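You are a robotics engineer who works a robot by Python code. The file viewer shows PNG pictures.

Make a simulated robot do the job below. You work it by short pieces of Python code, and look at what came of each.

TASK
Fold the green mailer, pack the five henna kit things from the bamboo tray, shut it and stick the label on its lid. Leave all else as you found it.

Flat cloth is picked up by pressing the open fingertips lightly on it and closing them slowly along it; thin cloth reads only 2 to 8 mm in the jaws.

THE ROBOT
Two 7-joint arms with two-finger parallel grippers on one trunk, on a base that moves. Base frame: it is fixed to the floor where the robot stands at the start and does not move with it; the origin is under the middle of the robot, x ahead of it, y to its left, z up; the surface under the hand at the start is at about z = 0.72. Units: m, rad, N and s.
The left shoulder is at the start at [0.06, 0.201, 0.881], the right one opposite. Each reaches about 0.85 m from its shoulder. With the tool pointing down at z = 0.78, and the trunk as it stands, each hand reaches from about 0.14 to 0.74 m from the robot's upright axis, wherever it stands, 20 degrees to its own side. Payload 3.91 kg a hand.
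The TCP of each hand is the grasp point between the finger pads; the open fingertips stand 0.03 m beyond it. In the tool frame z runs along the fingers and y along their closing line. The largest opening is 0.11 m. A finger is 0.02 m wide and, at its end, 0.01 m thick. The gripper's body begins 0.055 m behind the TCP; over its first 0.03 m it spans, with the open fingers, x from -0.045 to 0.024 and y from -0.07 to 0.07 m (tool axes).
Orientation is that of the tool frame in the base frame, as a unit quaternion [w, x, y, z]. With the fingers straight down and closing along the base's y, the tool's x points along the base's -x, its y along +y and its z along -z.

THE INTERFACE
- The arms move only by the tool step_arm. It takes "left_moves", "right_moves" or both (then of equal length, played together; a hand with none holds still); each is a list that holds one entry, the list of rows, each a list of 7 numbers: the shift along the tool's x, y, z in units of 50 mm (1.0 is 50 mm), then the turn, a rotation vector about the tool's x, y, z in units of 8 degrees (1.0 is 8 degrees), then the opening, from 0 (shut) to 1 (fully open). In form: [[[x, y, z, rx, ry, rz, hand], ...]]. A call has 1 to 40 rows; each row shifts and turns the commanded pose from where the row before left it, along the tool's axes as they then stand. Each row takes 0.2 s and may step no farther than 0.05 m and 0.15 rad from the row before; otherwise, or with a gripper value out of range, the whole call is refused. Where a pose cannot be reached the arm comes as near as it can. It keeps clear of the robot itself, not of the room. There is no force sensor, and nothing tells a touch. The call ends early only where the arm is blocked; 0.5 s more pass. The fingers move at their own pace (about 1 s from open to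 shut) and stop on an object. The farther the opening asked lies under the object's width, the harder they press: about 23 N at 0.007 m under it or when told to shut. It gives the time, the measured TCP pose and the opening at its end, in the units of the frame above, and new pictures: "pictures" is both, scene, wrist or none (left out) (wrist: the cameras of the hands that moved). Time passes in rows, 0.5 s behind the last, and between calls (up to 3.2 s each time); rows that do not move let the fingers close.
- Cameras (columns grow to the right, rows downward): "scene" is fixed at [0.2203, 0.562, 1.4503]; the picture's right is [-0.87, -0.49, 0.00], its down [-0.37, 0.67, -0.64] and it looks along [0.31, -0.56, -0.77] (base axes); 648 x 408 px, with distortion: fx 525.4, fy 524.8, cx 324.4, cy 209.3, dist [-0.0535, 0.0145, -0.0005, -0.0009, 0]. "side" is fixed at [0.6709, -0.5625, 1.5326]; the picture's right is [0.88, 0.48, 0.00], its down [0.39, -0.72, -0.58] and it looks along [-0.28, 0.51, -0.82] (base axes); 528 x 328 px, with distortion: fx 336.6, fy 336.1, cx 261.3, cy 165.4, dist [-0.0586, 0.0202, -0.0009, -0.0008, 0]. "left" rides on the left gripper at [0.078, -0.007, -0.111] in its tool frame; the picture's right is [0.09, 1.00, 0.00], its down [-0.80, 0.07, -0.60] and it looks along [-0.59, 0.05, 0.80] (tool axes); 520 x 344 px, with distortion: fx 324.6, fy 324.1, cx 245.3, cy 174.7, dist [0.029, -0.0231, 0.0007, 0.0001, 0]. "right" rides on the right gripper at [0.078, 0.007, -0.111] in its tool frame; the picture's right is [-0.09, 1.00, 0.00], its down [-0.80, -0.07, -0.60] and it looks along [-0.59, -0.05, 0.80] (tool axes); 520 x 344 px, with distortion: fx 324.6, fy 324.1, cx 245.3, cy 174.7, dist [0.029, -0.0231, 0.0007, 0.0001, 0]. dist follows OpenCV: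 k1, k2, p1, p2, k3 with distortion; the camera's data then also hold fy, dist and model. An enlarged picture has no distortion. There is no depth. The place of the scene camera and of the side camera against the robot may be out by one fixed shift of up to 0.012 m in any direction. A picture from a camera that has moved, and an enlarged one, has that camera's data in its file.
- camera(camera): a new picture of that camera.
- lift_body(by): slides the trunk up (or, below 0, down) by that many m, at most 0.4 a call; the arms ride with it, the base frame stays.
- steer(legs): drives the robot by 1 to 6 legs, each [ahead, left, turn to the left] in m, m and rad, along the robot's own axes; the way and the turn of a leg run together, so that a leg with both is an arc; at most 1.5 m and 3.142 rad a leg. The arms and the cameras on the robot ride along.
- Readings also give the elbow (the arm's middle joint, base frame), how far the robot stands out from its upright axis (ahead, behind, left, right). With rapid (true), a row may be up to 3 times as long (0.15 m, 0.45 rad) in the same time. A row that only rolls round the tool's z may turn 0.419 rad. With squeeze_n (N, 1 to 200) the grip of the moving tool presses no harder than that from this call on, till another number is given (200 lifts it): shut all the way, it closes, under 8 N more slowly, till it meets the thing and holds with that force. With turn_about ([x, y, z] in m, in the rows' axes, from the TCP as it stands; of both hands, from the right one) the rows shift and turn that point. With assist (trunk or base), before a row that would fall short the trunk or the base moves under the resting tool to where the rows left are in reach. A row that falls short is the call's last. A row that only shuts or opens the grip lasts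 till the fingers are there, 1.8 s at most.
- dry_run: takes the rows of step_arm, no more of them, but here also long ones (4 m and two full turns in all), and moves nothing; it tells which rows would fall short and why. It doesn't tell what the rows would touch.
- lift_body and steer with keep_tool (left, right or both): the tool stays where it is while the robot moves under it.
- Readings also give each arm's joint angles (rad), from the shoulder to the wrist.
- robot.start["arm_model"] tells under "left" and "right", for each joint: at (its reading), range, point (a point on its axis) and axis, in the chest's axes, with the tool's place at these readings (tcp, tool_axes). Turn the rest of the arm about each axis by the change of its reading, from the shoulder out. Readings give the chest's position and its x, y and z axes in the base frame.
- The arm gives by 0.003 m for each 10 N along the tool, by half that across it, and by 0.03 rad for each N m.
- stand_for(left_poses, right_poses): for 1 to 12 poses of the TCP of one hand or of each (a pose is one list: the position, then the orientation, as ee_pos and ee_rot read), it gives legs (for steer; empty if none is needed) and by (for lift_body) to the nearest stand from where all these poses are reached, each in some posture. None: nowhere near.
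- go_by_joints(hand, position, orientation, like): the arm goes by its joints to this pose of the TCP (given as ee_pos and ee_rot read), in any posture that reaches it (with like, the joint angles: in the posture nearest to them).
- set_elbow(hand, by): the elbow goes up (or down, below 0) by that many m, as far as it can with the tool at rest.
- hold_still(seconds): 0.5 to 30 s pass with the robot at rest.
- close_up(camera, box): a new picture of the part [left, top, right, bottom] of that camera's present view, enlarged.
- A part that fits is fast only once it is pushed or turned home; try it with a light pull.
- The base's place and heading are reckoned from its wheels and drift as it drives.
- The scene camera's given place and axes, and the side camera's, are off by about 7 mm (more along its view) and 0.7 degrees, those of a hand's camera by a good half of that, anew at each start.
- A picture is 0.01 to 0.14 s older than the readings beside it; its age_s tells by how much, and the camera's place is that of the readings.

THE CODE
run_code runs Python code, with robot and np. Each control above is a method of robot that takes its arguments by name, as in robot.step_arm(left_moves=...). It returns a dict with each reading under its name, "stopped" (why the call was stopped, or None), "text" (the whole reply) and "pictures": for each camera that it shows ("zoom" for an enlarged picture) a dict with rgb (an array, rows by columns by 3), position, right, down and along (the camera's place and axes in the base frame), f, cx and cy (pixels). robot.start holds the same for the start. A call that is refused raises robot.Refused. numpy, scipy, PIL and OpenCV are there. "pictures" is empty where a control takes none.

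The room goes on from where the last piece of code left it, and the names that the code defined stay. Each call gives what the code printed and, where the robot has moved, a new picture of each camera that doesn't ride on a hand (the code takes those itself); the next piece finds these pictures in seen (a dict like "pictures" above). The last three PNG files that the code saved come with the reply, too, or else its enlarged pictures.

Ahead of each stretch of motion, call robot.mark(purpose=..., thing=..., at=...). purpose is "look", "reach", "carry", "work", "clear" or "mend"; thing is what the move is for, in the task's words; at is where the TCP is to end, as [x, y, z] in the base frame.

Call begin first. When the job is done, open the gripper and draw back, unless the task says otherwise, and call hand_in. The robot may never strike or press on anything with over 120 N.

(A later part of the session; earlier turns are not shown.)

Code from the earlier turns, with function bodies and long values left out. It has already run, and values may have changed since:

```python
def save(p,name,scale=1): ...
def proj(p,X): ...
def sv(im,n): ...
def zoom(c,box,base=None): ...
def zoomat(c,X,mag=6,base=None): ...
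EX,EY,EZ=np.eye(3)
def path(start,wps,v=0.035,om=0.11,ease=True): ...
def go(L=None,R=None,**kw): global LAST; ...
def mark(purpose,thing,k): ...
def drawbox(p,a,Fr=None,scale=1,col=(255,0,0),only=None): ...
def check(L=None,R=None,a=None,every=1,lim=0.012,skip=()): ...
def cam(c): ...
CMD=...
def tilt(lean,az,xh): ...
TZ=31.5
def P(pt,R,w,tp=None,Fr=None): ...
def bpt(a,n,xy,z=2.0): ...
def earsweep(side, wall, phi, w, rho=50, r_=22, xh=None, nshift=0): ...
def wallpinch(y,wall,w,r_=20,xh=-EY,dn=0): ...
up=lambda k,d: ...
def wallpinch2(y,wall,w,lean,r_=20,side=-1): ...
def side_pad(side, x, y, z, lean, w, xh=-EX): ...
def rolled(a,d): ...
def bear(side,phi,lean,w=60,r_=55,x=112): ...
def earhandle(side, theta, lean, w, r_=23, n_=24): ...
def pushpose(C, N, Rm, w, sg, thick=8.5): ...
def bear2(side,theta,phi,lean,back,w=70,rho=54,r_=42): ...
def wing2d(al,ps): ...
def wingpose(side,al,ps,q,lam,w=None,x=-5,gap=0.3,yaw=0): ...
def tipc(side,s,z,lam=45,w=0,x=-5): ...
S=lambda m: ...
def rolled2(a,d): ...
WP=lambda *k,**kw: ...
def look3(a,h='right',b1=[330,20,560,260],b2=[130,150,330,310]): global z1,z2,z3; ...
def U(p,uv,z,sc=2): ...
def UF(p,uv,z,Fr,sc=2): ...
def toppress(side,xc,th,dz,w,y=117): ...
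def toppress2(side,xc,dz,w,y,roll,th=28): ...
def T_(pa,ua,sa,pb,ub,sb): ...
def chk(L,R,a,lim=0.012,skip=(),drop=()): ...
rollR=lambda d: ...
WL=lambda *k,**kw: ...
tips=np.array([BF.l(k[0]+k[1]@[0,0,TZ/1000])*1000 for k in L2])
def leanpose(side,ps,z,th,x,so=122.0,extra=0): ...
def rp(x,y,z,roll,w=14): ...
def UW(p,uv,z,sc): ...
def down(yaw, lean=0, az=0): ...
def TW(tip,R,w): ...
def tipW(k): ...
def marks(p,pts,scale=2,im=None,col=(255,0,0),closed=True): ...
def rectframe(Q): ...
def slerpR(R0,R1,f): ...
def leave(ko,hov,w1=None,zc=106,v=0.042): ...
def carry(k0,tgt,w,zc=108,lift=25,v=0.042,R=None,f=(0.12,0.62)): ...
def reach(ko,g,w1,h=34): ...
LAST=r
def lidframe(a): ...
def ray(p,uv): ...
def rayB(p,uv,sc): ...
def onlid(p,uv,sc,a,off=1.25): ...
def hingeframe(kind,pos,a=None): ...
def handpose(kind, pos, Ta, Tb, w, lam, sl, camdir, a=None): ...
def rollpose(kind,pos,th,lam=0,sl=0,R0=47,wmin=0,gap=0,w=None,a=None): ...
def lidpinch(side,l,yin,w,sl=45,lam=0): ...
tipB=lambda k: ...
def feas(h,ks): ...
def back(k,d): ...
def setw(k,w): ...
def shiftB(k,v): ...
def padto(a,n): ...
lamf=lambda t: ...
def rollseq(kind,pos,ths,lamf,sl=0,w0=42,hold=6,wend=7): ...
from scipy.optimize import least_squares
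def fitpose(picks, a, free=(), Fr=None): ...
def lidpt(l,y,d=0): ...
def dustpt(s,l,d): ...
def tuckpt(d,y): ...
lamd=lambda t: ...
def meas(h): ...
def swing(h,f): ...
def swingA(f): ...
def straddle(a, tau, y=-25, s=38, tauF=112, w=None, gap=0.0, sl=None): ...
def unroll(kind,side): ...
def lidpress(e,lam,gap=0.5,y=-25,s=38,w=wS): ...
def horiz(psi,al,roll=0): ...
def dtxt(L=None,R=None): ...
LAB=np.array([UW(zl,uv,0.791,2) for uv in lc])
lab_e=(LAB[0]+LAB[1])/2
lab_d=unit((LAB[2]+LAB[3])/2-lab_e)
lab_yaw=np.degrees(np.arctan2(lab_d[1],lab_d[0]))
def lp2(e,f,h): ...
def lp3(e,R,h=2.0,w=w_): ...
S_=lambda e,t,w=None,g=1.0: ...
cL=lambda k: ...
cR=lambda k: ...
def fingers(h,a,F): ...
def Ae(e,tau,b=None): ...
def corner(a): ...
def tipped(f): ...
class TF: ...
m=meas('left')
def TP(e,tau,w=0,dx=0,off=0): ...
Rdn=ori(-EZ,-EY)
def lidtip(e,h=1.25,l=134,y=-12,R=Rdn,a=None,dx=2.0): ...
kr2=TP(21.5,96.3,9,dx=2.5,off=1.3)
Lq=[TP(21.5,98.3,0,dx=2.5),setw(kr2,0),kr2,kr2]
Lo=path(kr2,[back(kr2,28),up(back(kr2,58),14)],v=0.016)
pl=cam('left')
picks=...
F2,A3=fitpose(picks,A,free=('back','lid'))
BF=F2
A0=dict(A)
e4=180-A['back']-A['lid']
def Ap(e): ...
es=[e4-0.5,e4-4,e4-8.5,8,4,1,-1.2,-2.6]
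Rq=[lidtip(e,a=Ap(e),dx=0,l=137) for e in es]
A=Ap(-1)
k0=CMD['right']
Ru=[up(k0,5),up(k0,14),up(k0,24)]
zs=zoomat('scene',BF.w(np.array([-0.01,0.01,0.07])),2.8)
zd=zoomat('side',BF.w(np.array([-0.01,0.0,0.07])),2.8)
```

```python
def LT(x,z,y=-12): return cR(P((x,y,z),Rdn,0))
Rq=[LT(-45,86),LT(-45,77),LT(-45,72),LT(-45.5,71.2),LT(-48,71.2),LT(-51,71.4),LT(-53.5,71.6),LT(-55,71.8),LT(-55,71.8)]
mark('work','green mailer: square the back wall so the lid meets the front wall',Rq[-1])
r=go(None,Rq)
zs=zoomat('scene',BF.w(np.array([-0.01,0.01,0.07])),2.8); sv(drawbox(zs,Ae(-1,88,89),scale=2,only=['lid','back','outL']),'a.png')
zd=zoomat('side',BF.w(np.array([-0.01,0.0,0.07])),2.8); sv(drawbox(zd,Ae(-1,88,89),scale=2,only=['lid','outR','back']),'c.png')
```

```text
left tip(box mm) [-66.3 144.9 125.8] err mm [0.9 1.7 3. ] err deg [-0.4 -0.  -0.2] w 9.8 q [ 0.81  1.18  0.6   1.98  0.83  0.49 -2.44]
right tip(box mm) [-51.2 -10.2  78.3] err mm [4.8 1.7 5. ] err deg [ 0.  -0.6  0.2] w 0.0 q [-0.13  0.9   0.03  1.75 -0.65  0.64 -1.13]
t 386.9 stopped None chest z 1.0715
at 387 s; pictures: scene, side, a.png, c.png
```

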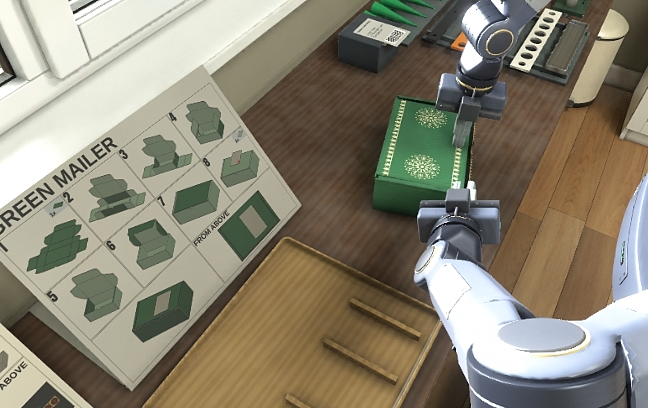

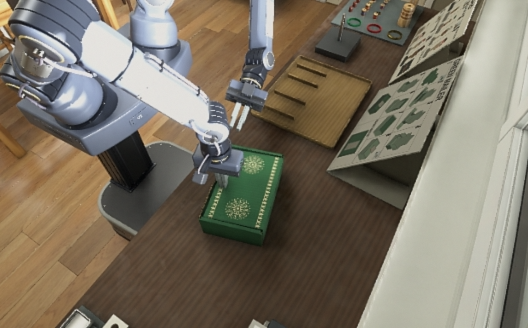

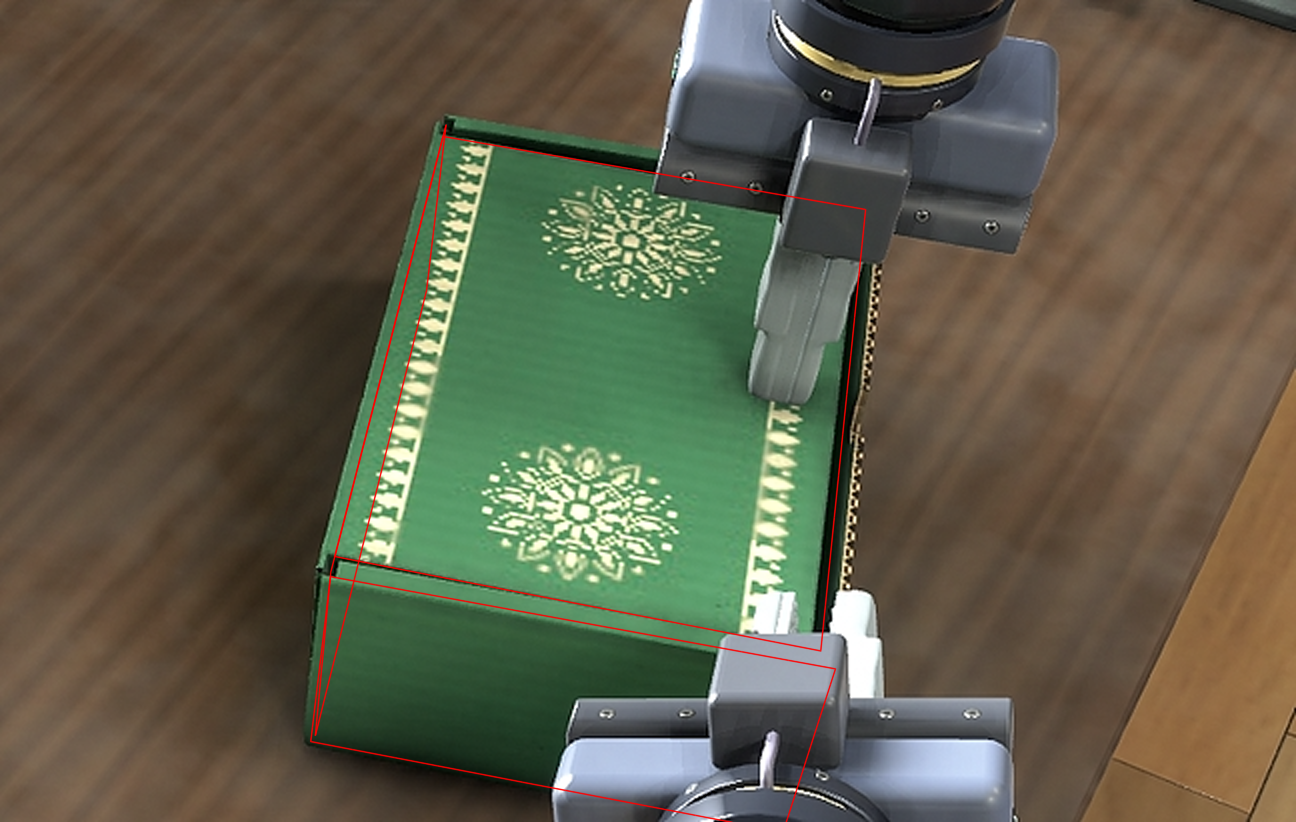

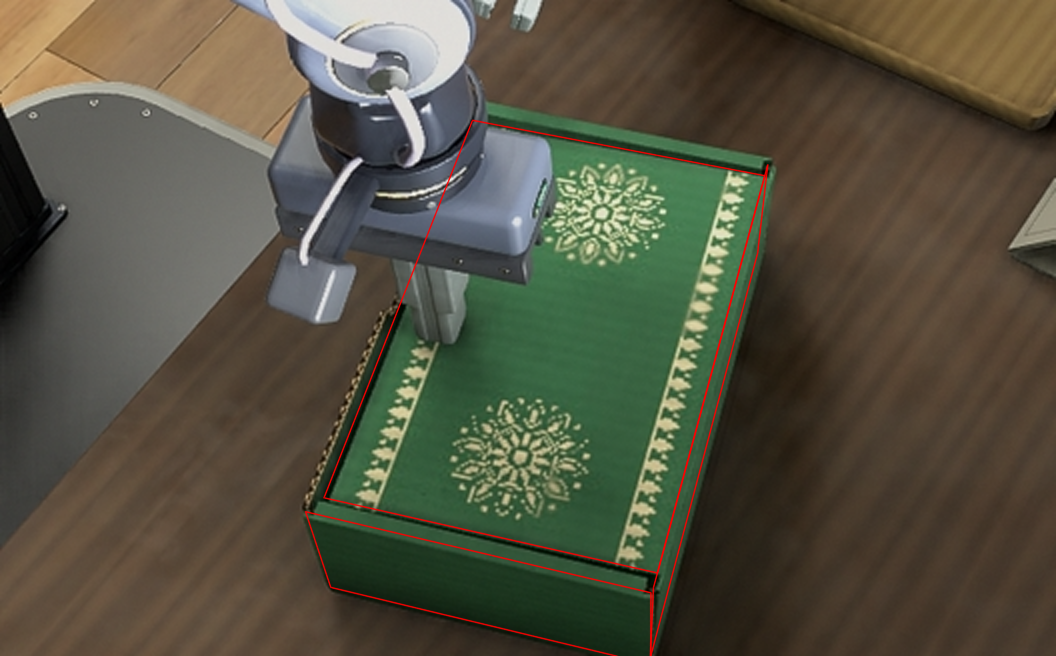

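```python
A=Ae(-1,86,87.5)
kpin=TW(lab_e+lab_d*0.016,horiz(lab_yaw,2),22)
kpre=TW(lab_e-lab_d*0.022+[0,0,0.001],horiz(lab_yaw,3),22)
k0=CMD['right']
w0=setw(shiftB(k0,[2,0,9]),0)
w1=TW(tipW(k0)+[0.010,-0.015,0.042],slerpR(k0[1],kpre[1],0.06),6)
w2=TW([0.455,-0.385,0.85],slerpR(k0[1],kpre[1],0.6),22)
w3=TW(tipW(kpre)+[-0.035,0.008,0.014],slerpR(k0[1],kpre[1],0.92),22)
Rp=[w0]+path(w0,[w1,w2,w3,kpre],v=0.042,om=0.145)
for k in Rp: print(np.round(tipW(k),3),round(k[2]*1000))
check(None,Rp,A,1,0.04); print(dtxt(None,Rp))
byaw=np.degrees(BF.a)
kq=TW(BF.w(np.array([-0.037,0,0.095])),horiz(byaw,9),0)
p2=path(kpin,[up(back(kpin,30),40),up(kq,35),kq],v=0.049,om=0.148,ease=False)
print(dtxt(None,Rp+[kpin]+p2+[back(kq,30),up(back(kq,35),40)]))
```

```text
[ 0.351 -0.201  0.799] 0
[ 0.36  -0.217  0.832] 6
[ 0.371 -0.239  0.835] 9
[ 0.385 -0.264  0.837] 11
[ 0.4   -0.293  0.84 ] 14
[ 0.417 -0.322  0.843] 16
[ 0.434 -0.351  0.846] 19
[ 0.451 -0.379  0.849] 21
[ 0.467 -0.406  0.848] 22
[ 0.484 -0.434  0.837] 22
[ 0.503 -0.459  0.821] 22
[ 0.526 -0.476  0.806] 22
[ 0.56  -0.483  0.792] 22
rows 13 joint margin {'left': [np.float64(0.57), 7, 12], 'right': [np.float64(0.6), 2, 12]} end q {'left': [0.81, 1.19, 0.61, 1.98, 0.82, 0.47, -2.44], 'right': [0.18, 1.46, -0.72, 1.37, -0.19, -1.34, -1.16]}
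  near: right/f-/lid 5.4@0, right/f+/lid 5.6@0, right/f+/tuck 9.3@0, right/f+/front 14.5@0, right/f-/tuck 18.2@0, right/table 19.6@12, right/F-/lid 23.2@0, right/F+/front 23.4@0, right/F+/lid 23.6@0, right/F+/tuck 23.9@0, right/f-/front 24.3@0, right/f-/label 26.1@12, right/f+/label 26.2@12, right/cam/plates 28.4@12, right/F-/tuck 29.4@0, right/F-/front 32.3@0, right/f+/inR 35.5@4, right/f+/spR 35.5@4, right/f+/outR 36.0@4, left/cam/tray 37.9@0, right/f+/dustR 38.6@4, left/f+/outL 39.5@0, left/f+/spL 39.6@0
dry 13 rows: every row is in reach

dry 29 rows: every row is in reach
at 387 s; pictures: scene, side
```

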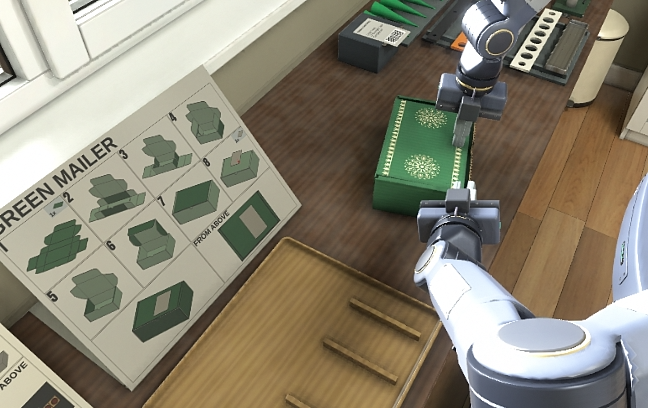

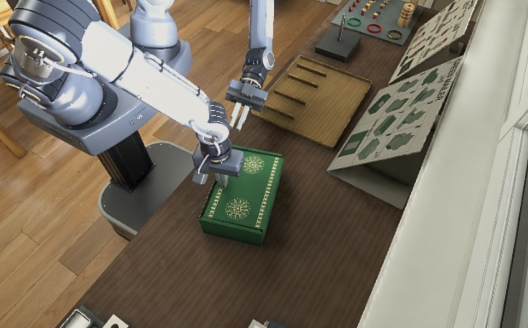

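```python
w0b=setw(shiftB(k0,[3,-1,24]),4)
Rp=[w0,w0b]+path(w0b,[TW(tipW(k0)+[0.018,-0.03,0.048],slerpR(k0[1],kpre[1],0.1),10),w2,w3,kpre],v=0.042,om=0.145)
print(len(Rp),chk(None,Rp[2:],A,0.03,drop=('left/',)))
mark('reach','label',kpin)
r=go(None,Rp)
pr=cam('right'); save(pr,'a.png',2)
zs=zoomat('scene',BF.w(np.array([-0.01,0.01,0.07])),2.8); sv(drawbox(zs,A,scale=2,only=['lid','back','outL']),'b.png')
zl2=zoomat('scene',[0.58,-0.485,0.78],5); save(zl2,'c.png',2)
print(LAST['right_elbow'])
```

```text
13 ['right/table 19.6@10', 'right/f-/label 26.1@10', 'right/f+/label 26.2@10', 'right/cam/plates 28.4@10']
left tip(box mm) [-66.6 142.9 125.5] err mm [ 0.6 -0.3  2.8] err deg [-0.1  0.  -0.1] w 9.8 q [ 0.81  1.18  0.6   1.98  0.83  0.49 -2.44]
right tip(box mm) [  74.5 -336.2   73.3] err mm [-0.6  1.5 -0.6] err deg [ 0.3  0.2 -0.1] w 21.7 q [ 0.21  1.43 -0.65  1.38 -0.23 -1.33 -1.21]
t 390.0 stopped None chest z 1.0713
[0.2666, -0.3657, 1.0907]
at 390 s; pictures: scene, side, a.png, b.png, c.png
```

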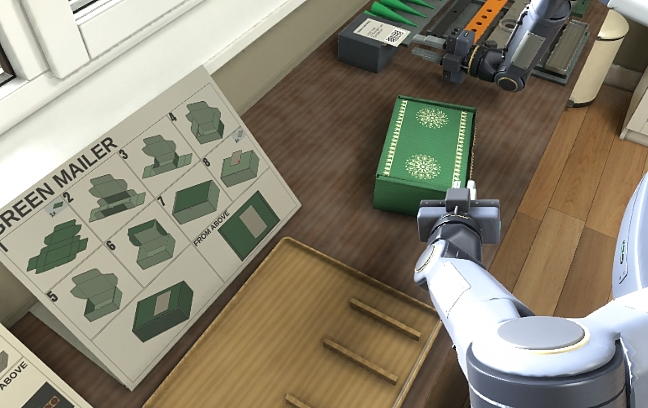

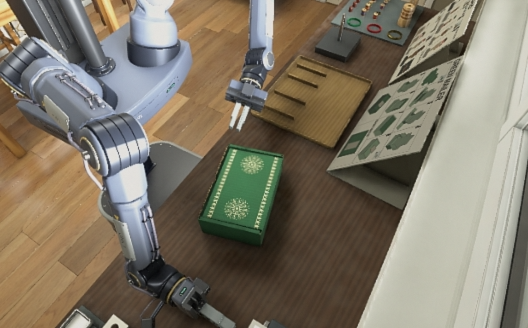

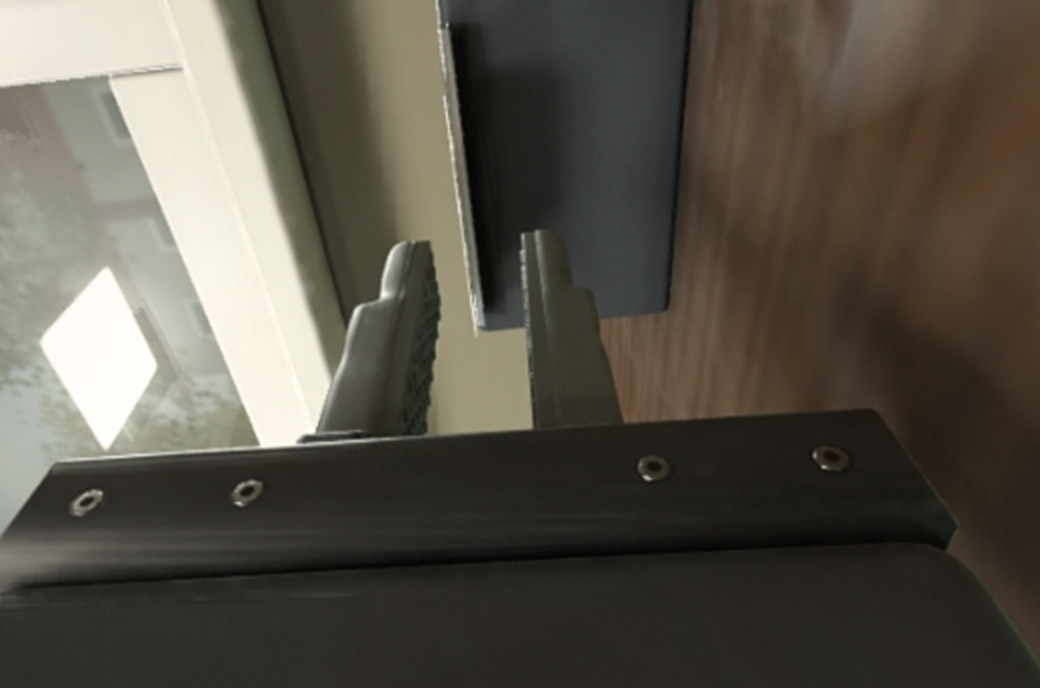

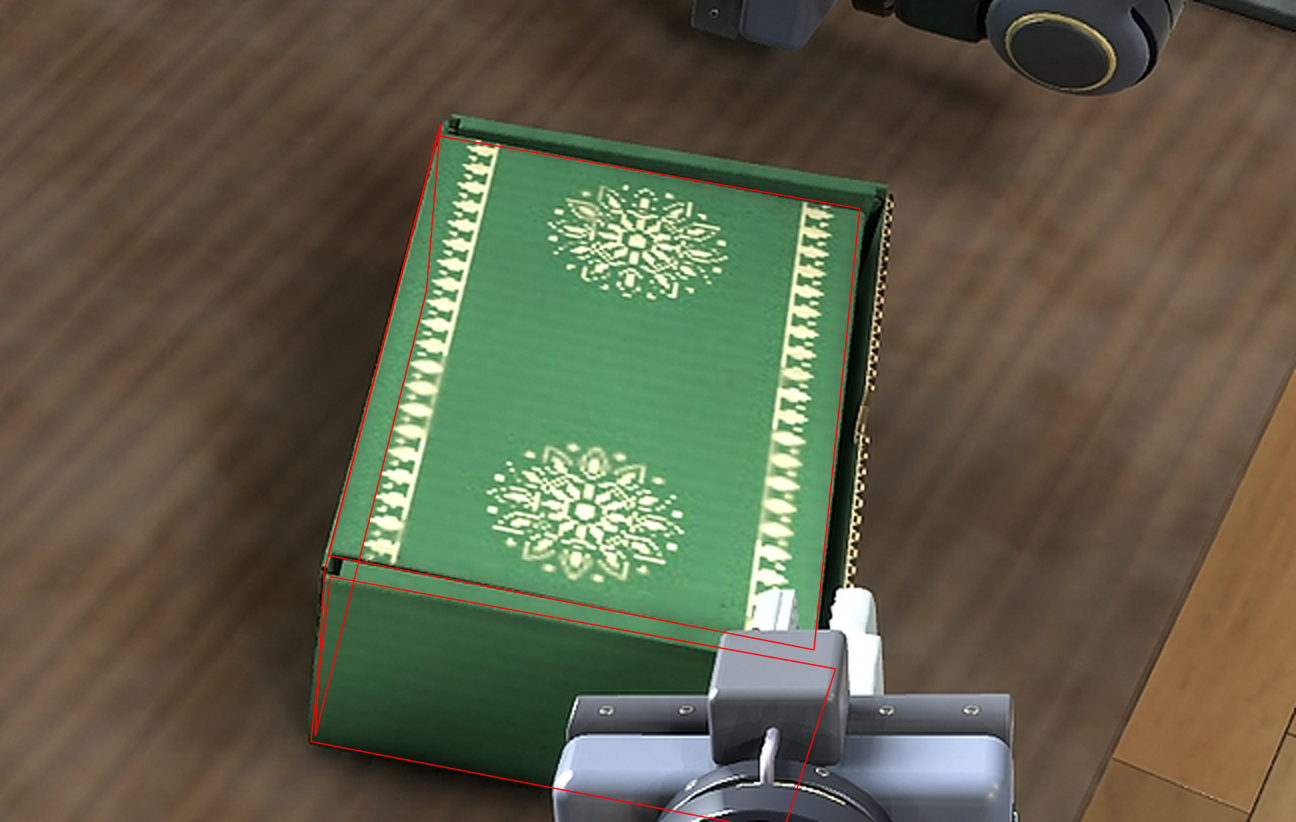

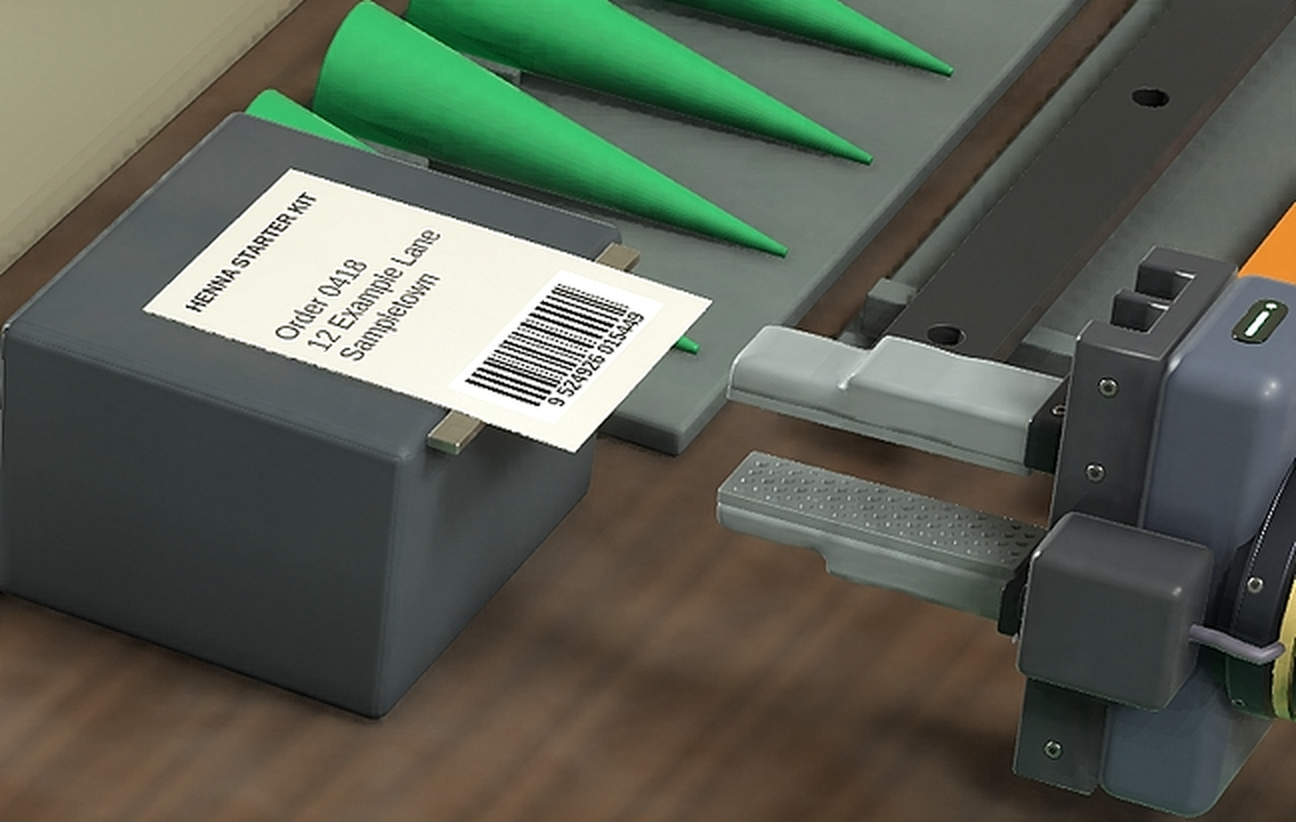

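```python
zr=zoom('right',[170,0,320,180])
im=marks(zr,LAB,2); sv(im,'a.png')
m=meas('right'); tips=[m[0]+m[1]@np.array([sx*0.01,m[2]/2,TZ/1000-dz]) for sx,dz in ((-1,0),(1,0),(1,0.02),(-1,0.02))]
sv(marks(zl2,tips,2),'b.png'); print(np.round(tipW(m),4))
print(np.round([np.array(proj(zr,X))*2 for X in LAB],1), zr['position'])
```

```text
Traceback (most recent call last):
  File "code210", line 3, in <module>
    im=marks(zr,LAB,2); sv(im,'a.png')
                        ~~^^^^^^^^^^^^
  File "code5", line 39, in sv
    def sv(im,n): Image.fromarray(im).save(n)
                  ~~~~~~~~~~~~~~~^^^^
TypeError: a bytes-like object is required, not 'Image'
at 390 s; pictures: 956_zoom.png
```

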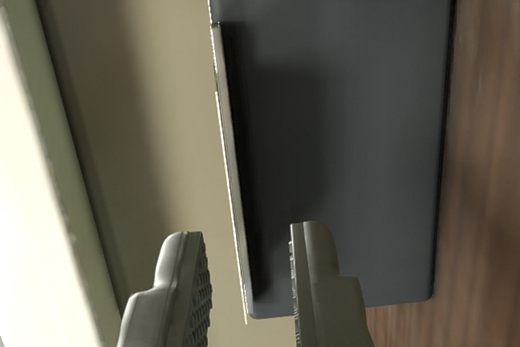

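```python
marks(zr,LAB,2).save('a.png')
m=meas('right'); tips=[m[0]+m[1]@np.array([sx*0.01,m[2]/2,TZ/1000-dz]) for sx,dz in ((-1,0),(1,0),(1,0.02),(-1,0.02))]
marks(zl2,tips,2).save('b.png'); print(np.round(tipW(m),4))
print(np.round([np.array(proj(zr,X))*2 for X in LAB],1), zr['position'], zr['f'])
```

```text
[ 0.5593 -0.4821  0.7912]
[[517.4 664.2]
 [461.6 184.6]
 [451.3  32.7]
 [491.2 384.7]] [ 0.4108 -0.5586  0.7888] 627.5
at 390 s; pictures: a.png, b.png
```

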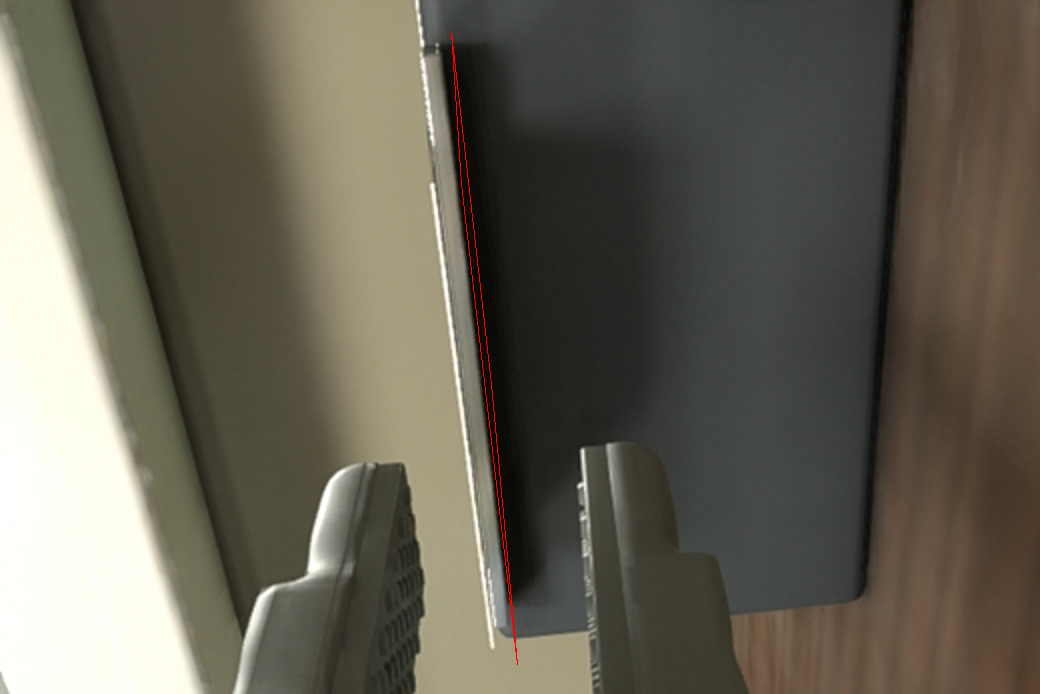

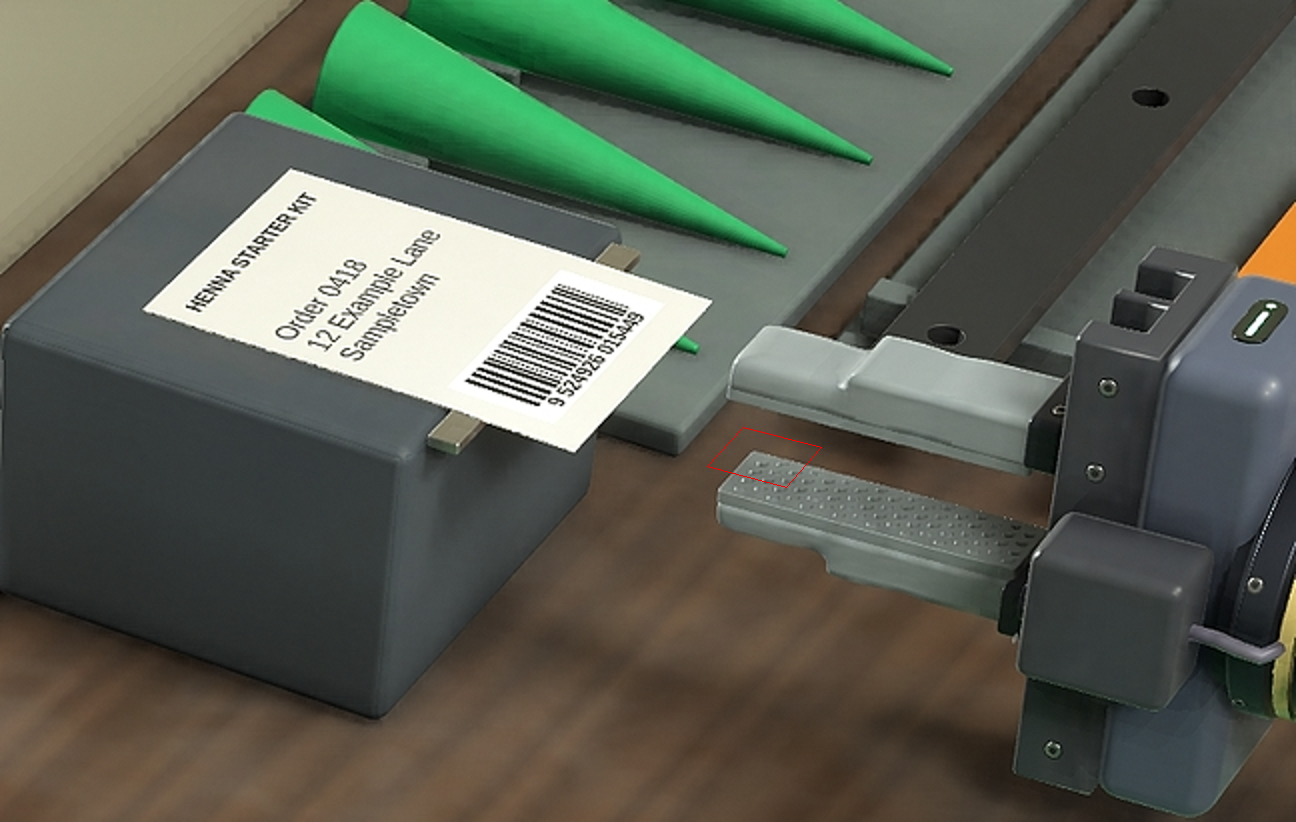

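```python
side_=np.array([-lab_d[1],lab_d[0],0])
def rs(v): return np.concatenate([np.array(proj(zr,v+side_*0.038))*2-(493,647),np.array(proj(zr,v-side_*0.038))*2-(432,184)])
s=least_squares(rs,lab_e); print(np.round(s.x,4),np.round(s.fun,1))
pf=np.array([proj(zl2,t) for t in tips[:2]])*2; print(pf); d_=np.array([(718,489),(753,452)]).mean(0)-pf.mean(0); print(d_)
Q=np.array([UW(zl2,np.array(uv)-d_,0.795,2) for uv in [(576,452),(712,299),(292,169),(143,308)]]); print(np.round(Q,4),np.round((Q[0]+Q[1])/2,4))
print('bar',np.round([UW(zl2,np.array(uv)-d_,0.7945,2) for uv in [(458,445),(639,251)]],4))
```

```text
[ 0.5893 -0.4835  0.795 ] [-0.5  0.1  0.4 -0.1]
[[707.7892 466.8343]
 [743.9375 427.1281]]
[ 9.6367 23.5188]
[[ 0.5868 -0.448   0.795 ]
 [ 0.585  -0.5251  0.795 ]
 [ 0.6989 -0.53    0.795 ]
 [ 0.7022 -0.4544  0.795 ]] [ 0.5859 -0.4866  0.795 ]
bar [[ 0.6122 -0.438   0.7945]
 [ 0.6092 -0.5375  0.7945]]
at 390 s; pictures: none, as the robot has not moved
```

```python
lab_e=np.array([0.5872,-0.4850,0.795]); offR=np.array([-0.0006,0.0015,-0.0006])
kpin=cR(TW(lab_e+lab_d*0.0155+[0,0,0.001],horiz(lab_yaw,1),22))
Rp=path(CMD['right'],[kpin],v=0.016)
print(chk(None,Rp,A,0.03,drop=('left/',)))
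r=go(None,Rp+[setw(kpin,0)]*2)
zl2=zoomat('scene',[0.60,-0.485,0.78],5); save(zl2,'b.png',2); save(zoom('right',[170,0,320,180]),'a.png',2)
```

```text
['right/F+/label 5.0@2', 'right/f+/label 5.2@2', 'right/f+/disp 14.1@2', 'right/f-/label 15.6@1', 'right/F-/label 17.0@2', 'right/table 20.0@0', 'right/f-/disp 22.4@2', 'right/cam/plates 28.0@2']
left tip(box mm) [-66.6 143.2 125.4] err mm [ 0.5 -0.1  2.7] err deg [-0.1  0.  -0.1] w 9.8 q [ 0.81  1.18  0.6   1.98  0.83  0.49 -2.44]
right tip(box mm) [ 117.5 -351.1   77.5] err mm [ 1.7  1.2 -1.1] err deg [-0.1  0.1  0.1] w 0.4 q [ 0.23  1.47 -0.63  1.18 -0.22 -1.22 -1.2 ]
t 391.9 stopped None chest z 1.0713
at 392 s; pictures: scene, side, b.png, a.png
```

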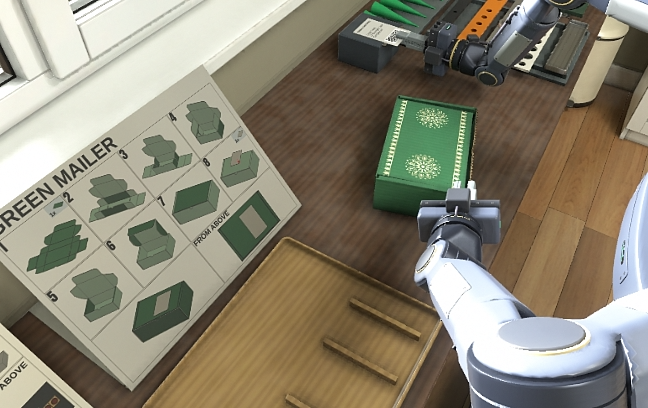

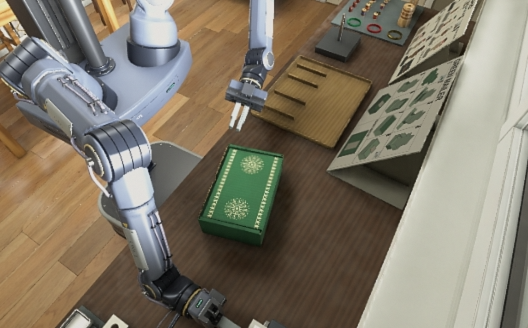

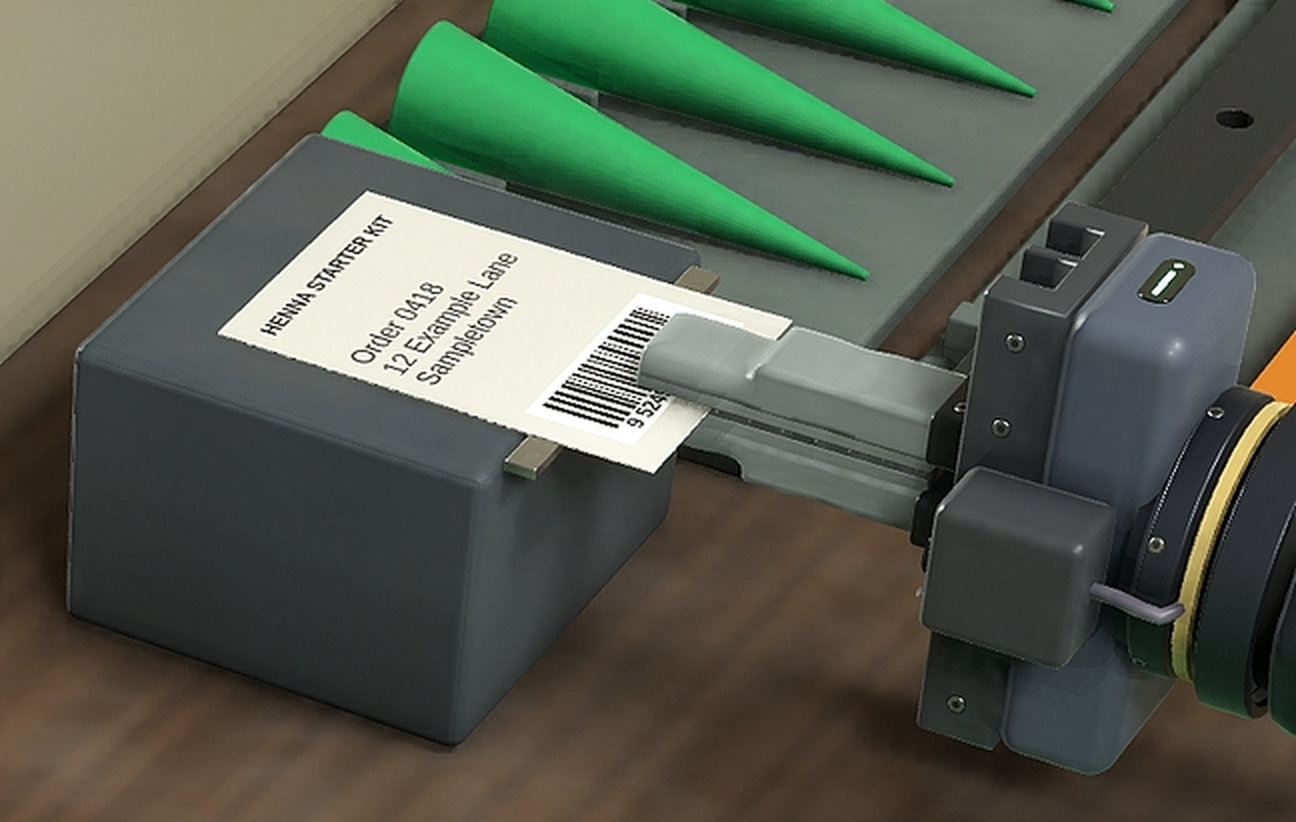

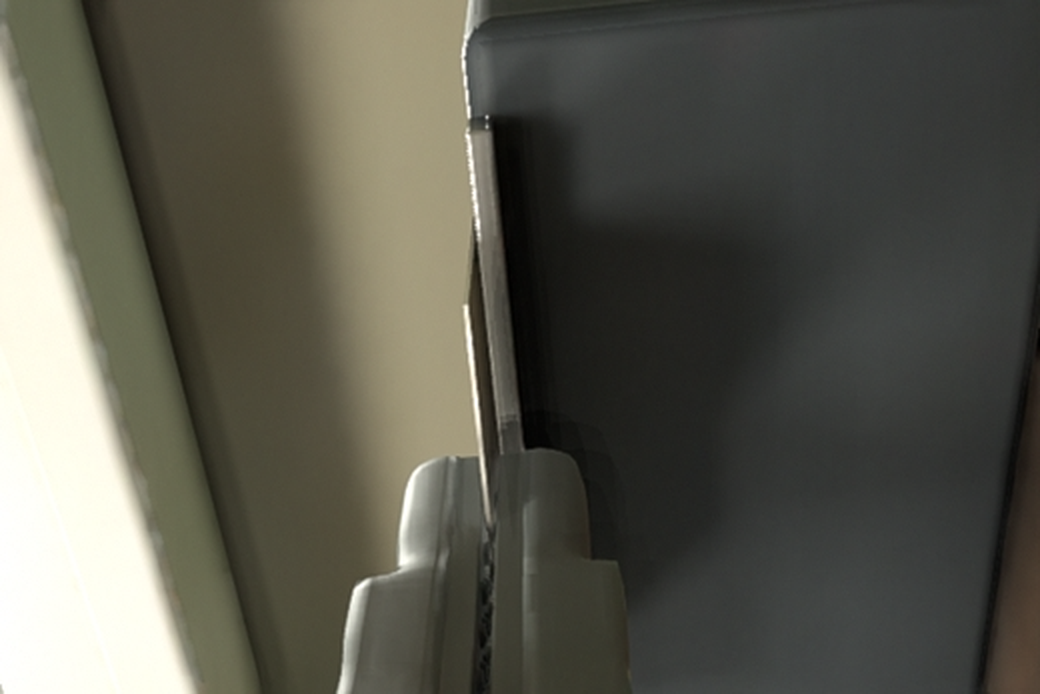

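```python
tp0=tipW(kpin)
def LP(dx,dz,al): return TW(tp0+lab_d*dx/1000+[0,0,dz/1000],horiz(lab_yaw,al),0)
Rp=[LP(0,3,2.5),LP(0,8,5),LP(-1,15,8),LP(-5,23,9),LP(-12,30,9)]
mark('carry','label',TW(BF.w(np.array([-0.037,0,0.095])),horiz(byaw,9),0))
r=go(None,Rp)
zl2=zoomat('scene',[0.61,-0.485,0.80],5); save(zl2,'b.png',2); save(cam('right'),'a.png',2)
```

```text
left tip(box mm) [-66.5 143.  125.3] err mm [ 0.6 -0.2  2.6] err deg [-0.1  0.  -0.1] w 9.8 q [ 0.81  1.18  0.6   1.98  0.83  0.49 -2.44]
right tip(box mm) [ 105.8 -346.6  106.3] err mm [ 1.4  2.  -2.3] err deg [0.4 0.2 0.1] w 0.4 q [ 0.14  1.31 -0.68  1.37 -0.31 -1.11 -1.14]
t 393.4 stopped None chest z 1.0712
at 393 s; pictures: scene, side, b.png, a.png
```

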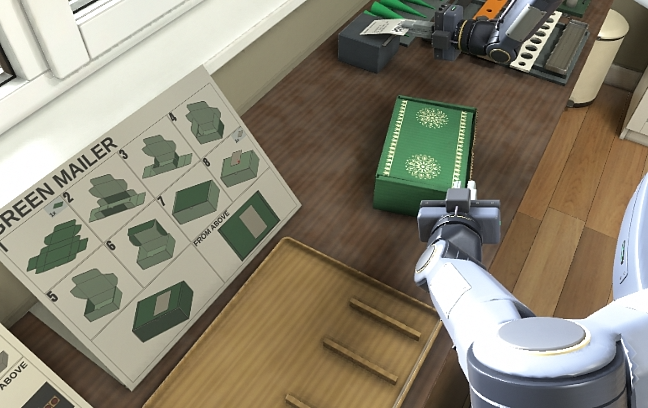

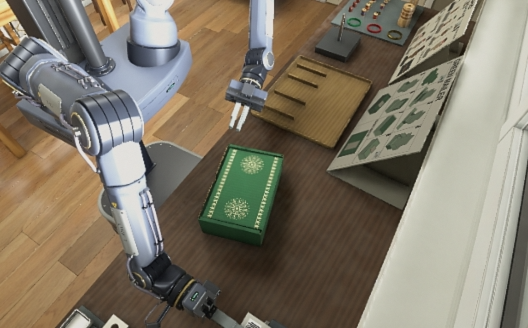

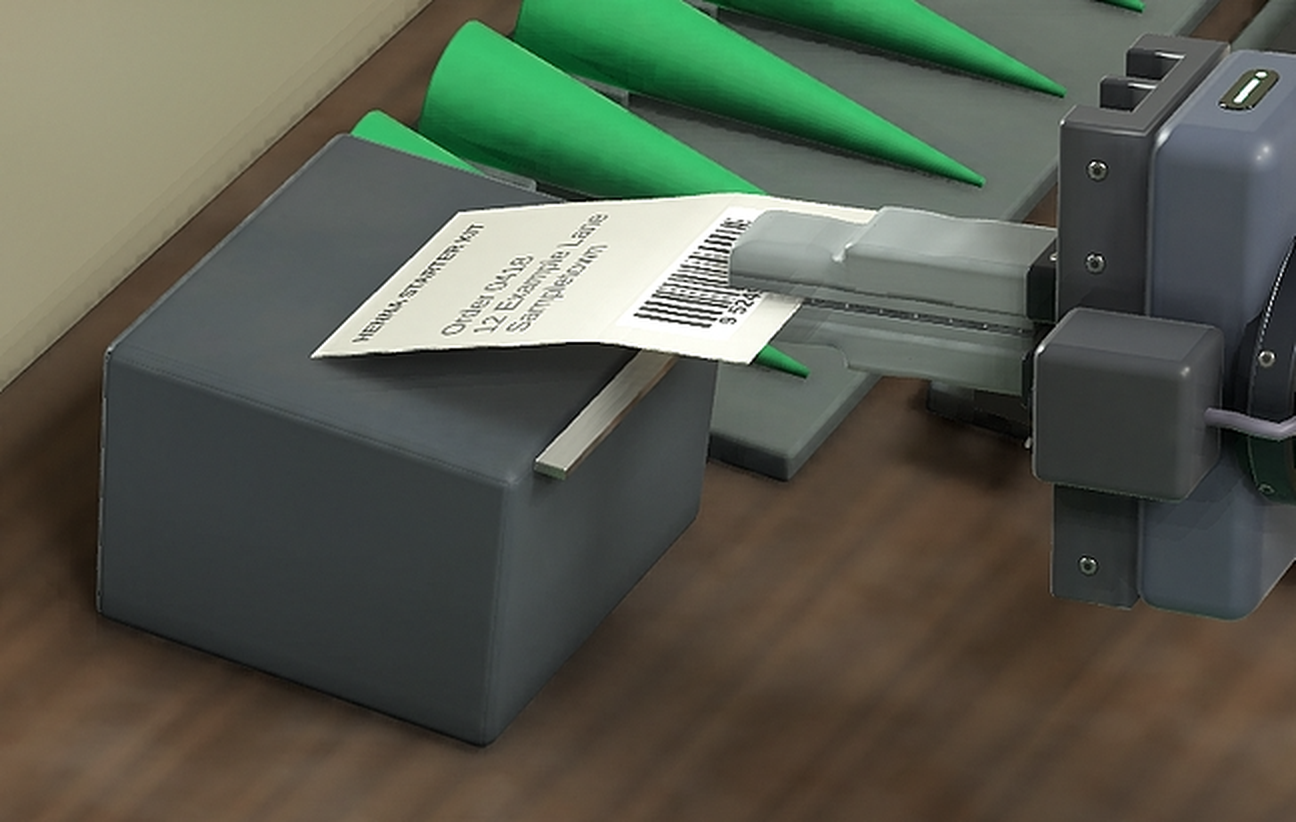

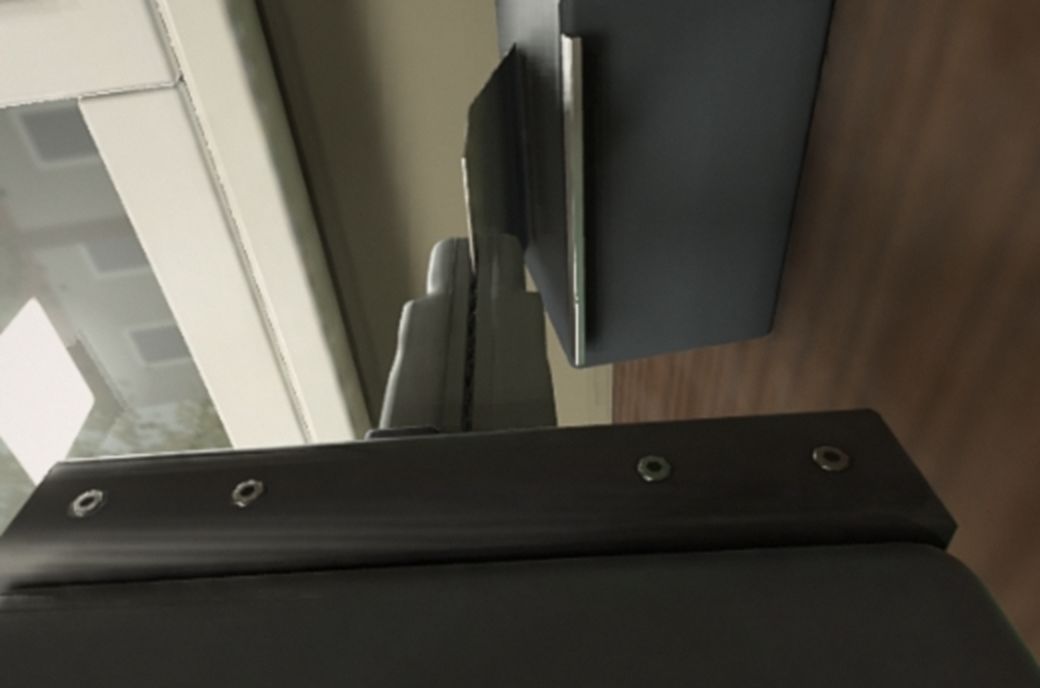

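```python
zs=zoomat('scene',BF.w(np.array([-0.01,0.01,0.07])),2.8); zd=zoomat('side',BF.w(np.array([0.0,0.0,0.07])),3.2)
save(zd,'a.png',2)
kab=TW(BF.w(np.array([-0.040,0,0.142])),horiz(byaw,9),0)
k0=CMD['right']
Rp=path(k0,[LP(-30,58,9),TW((tipW(k0)+tipW(kab))/2+[-0.01,0,0.025],slerpR(k0[1],kab[1],0.5),0),kab],v=0.04,om=0.1)
RLp=tilt(15,90,EY); kLr=P((42,62,150),RLp,0)
Lp=path(CMD['left'],[P((-25,125,150),slerpR(BF.R.T@CMD['left'][1],RLp,0.45),0),kLr],v=0.03,om=0.14)
n=max(len(Lp),len(Rp)); Lp=padto(Lp,n); Rp=padto(Rp,n)
for a_,b_ in zip(Lp,Rp): print(tipB(a_),np.round(tipW(b_),3))
check(Lp,Rp,A,1,0.04); print(dtxt(Lp,Rp))
```

```text
[-61.5 140.  128.1] [ 0.57  -0.485  0.856]
[-51.3 135.9 137.1] [ 0.547 -0.468  0.861]
[-38.5 130.8 145.6] [ 0.524 -0.435  0.865]
[-25.6 125.3 150. ] [ 0.5   -0.393  0.867]
[-11.5 115.9 150.2] [ 0.477 -0.352  0.868]
[  5.2 100.8 150.1] [ 0.453 -0.316  0.868]
[ 21.6  84.2 150. ] [ 0.424 -0.275  0.866]
[ 34.9  70.  150. ] [ 0.396 -0.235  0.864]
[ 42.  62. 150.] [ 0.374 -0.203  0.862]
[ 42.  62. 150.] [ 0.362 -0.186  0.86 ]
rows 10 joint margin {'left': [np.float64(0.63), 7, 0], 'right': [np.float64(0.19), 6, 9]} end q {'left': [-0.56, 1.01, -0.35, 1.39, 0.26, 0.76, -1.15], 'right': [-0.29, 1.31, -0.36, 2.31, -0.07, -1.81, -1.59]}
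  near: right/body/outR 25.0@5, right/body/spR 25.0@5, right/body/inR 25.1@5, right/body/front 26.6@5, right/body/feR 28.1@5, right/body/lid 29.2@5, right/body/tuck 30.2@5, right/body/dustR 31.0@5
dry 10 rows: every row is in reach
at 393 s; pictures: scene, side, a.png
```

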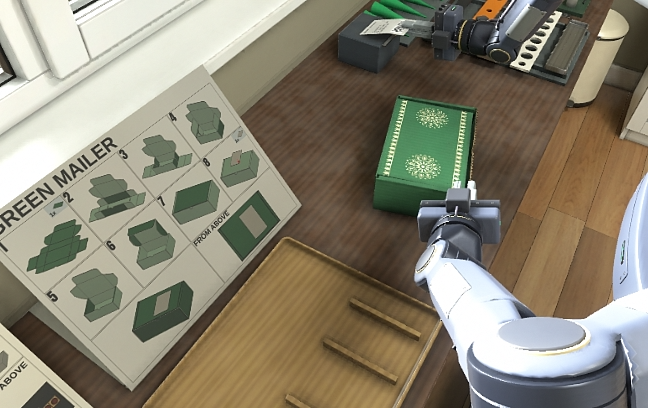

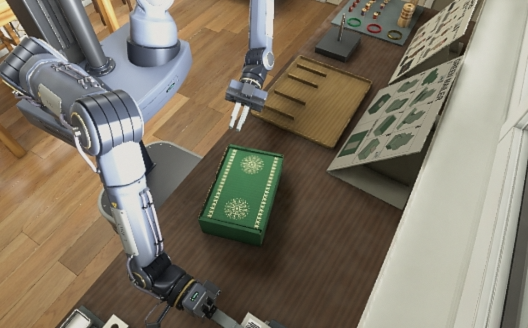

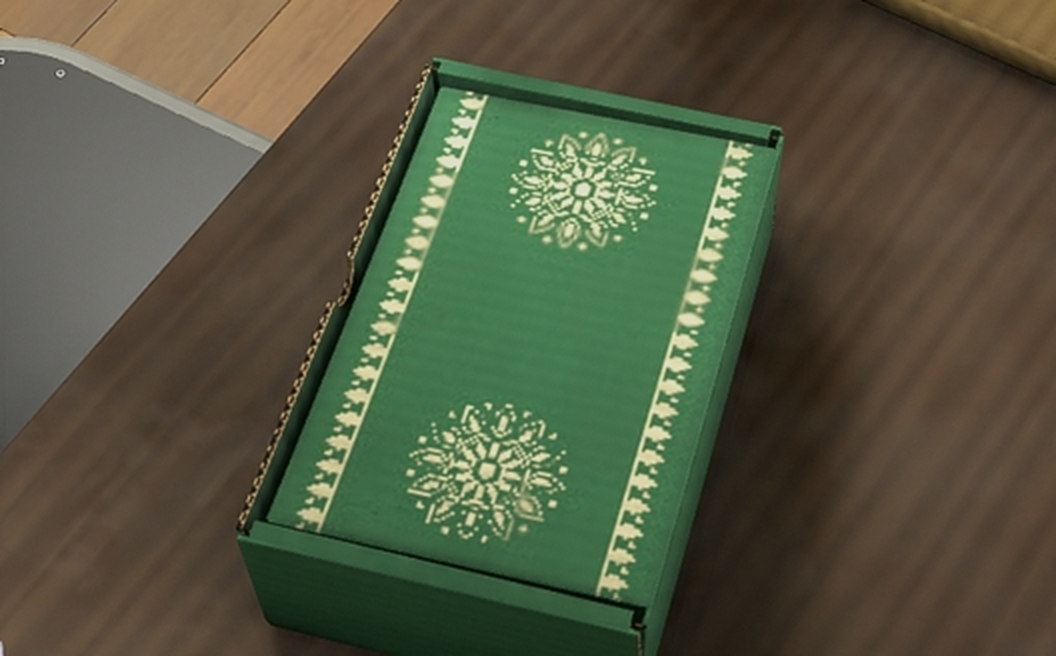

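```python
mL=T_(zd,(586,190),2,zs,(585,511),2); mR=T_(zd,(488,470),2,zs,(637,242),2)
mL=np.array(mL[0] if isinstance(mL,tuple) else mL); mR=np.array(mR[0] if isinstance(mR,tuple) else mR)
print(np.round(BF.l(mL)*1000,1),np.round(BF.l(mR)*1000,1))
for p_,uv in ((zd,(586,190)),(zd,(488,470)),(zs,(585,511)),(zs,(637,242))): print(np.round(BF.l(UW(p_,uv,0.718+0.0782,2))*1000,1))
r=go(Lp,Rp)
pl=cam('left'); pr=cam('right'); zd=zoomat('side',BF.w(np.array([0.0,0.0,0.10])),3.5)
save(pl,'a.png',2); save(pr,'b.png',2); save(zd,'c.png',2)
```

```text
[ 5.  68.4 77.2] [  3.4 -70.1  77.2]
[ 6.  67.7 78.2]
[  3.8 -70.7  78.2]
[ 4.3 69.2 78.2]
[  3.2 -68.9  78.2]
left tip(box mm) [ 42.3  60.2 154.7] err mm [ 0.2 -2.   3.2] err deg [-0.4 -0.2  0.2] w 0.1 q [-0.56  1.   -0.35  1.4   0.26  0.75 -1.15]
right tip(box mm) [-40.9   1.4 140.5] err mm [ 0.6  1.4 -1.5] err deg [ 0.1  0.4 -0. ] w 0.3 q [-0.34  1.33 -0.39  2.31 -0.04 -1.81 -1.55]
t 395.9 stopped None chest z 1.0708
at 396 s; pictures: scene, side, a.png, b.png, c.png
```

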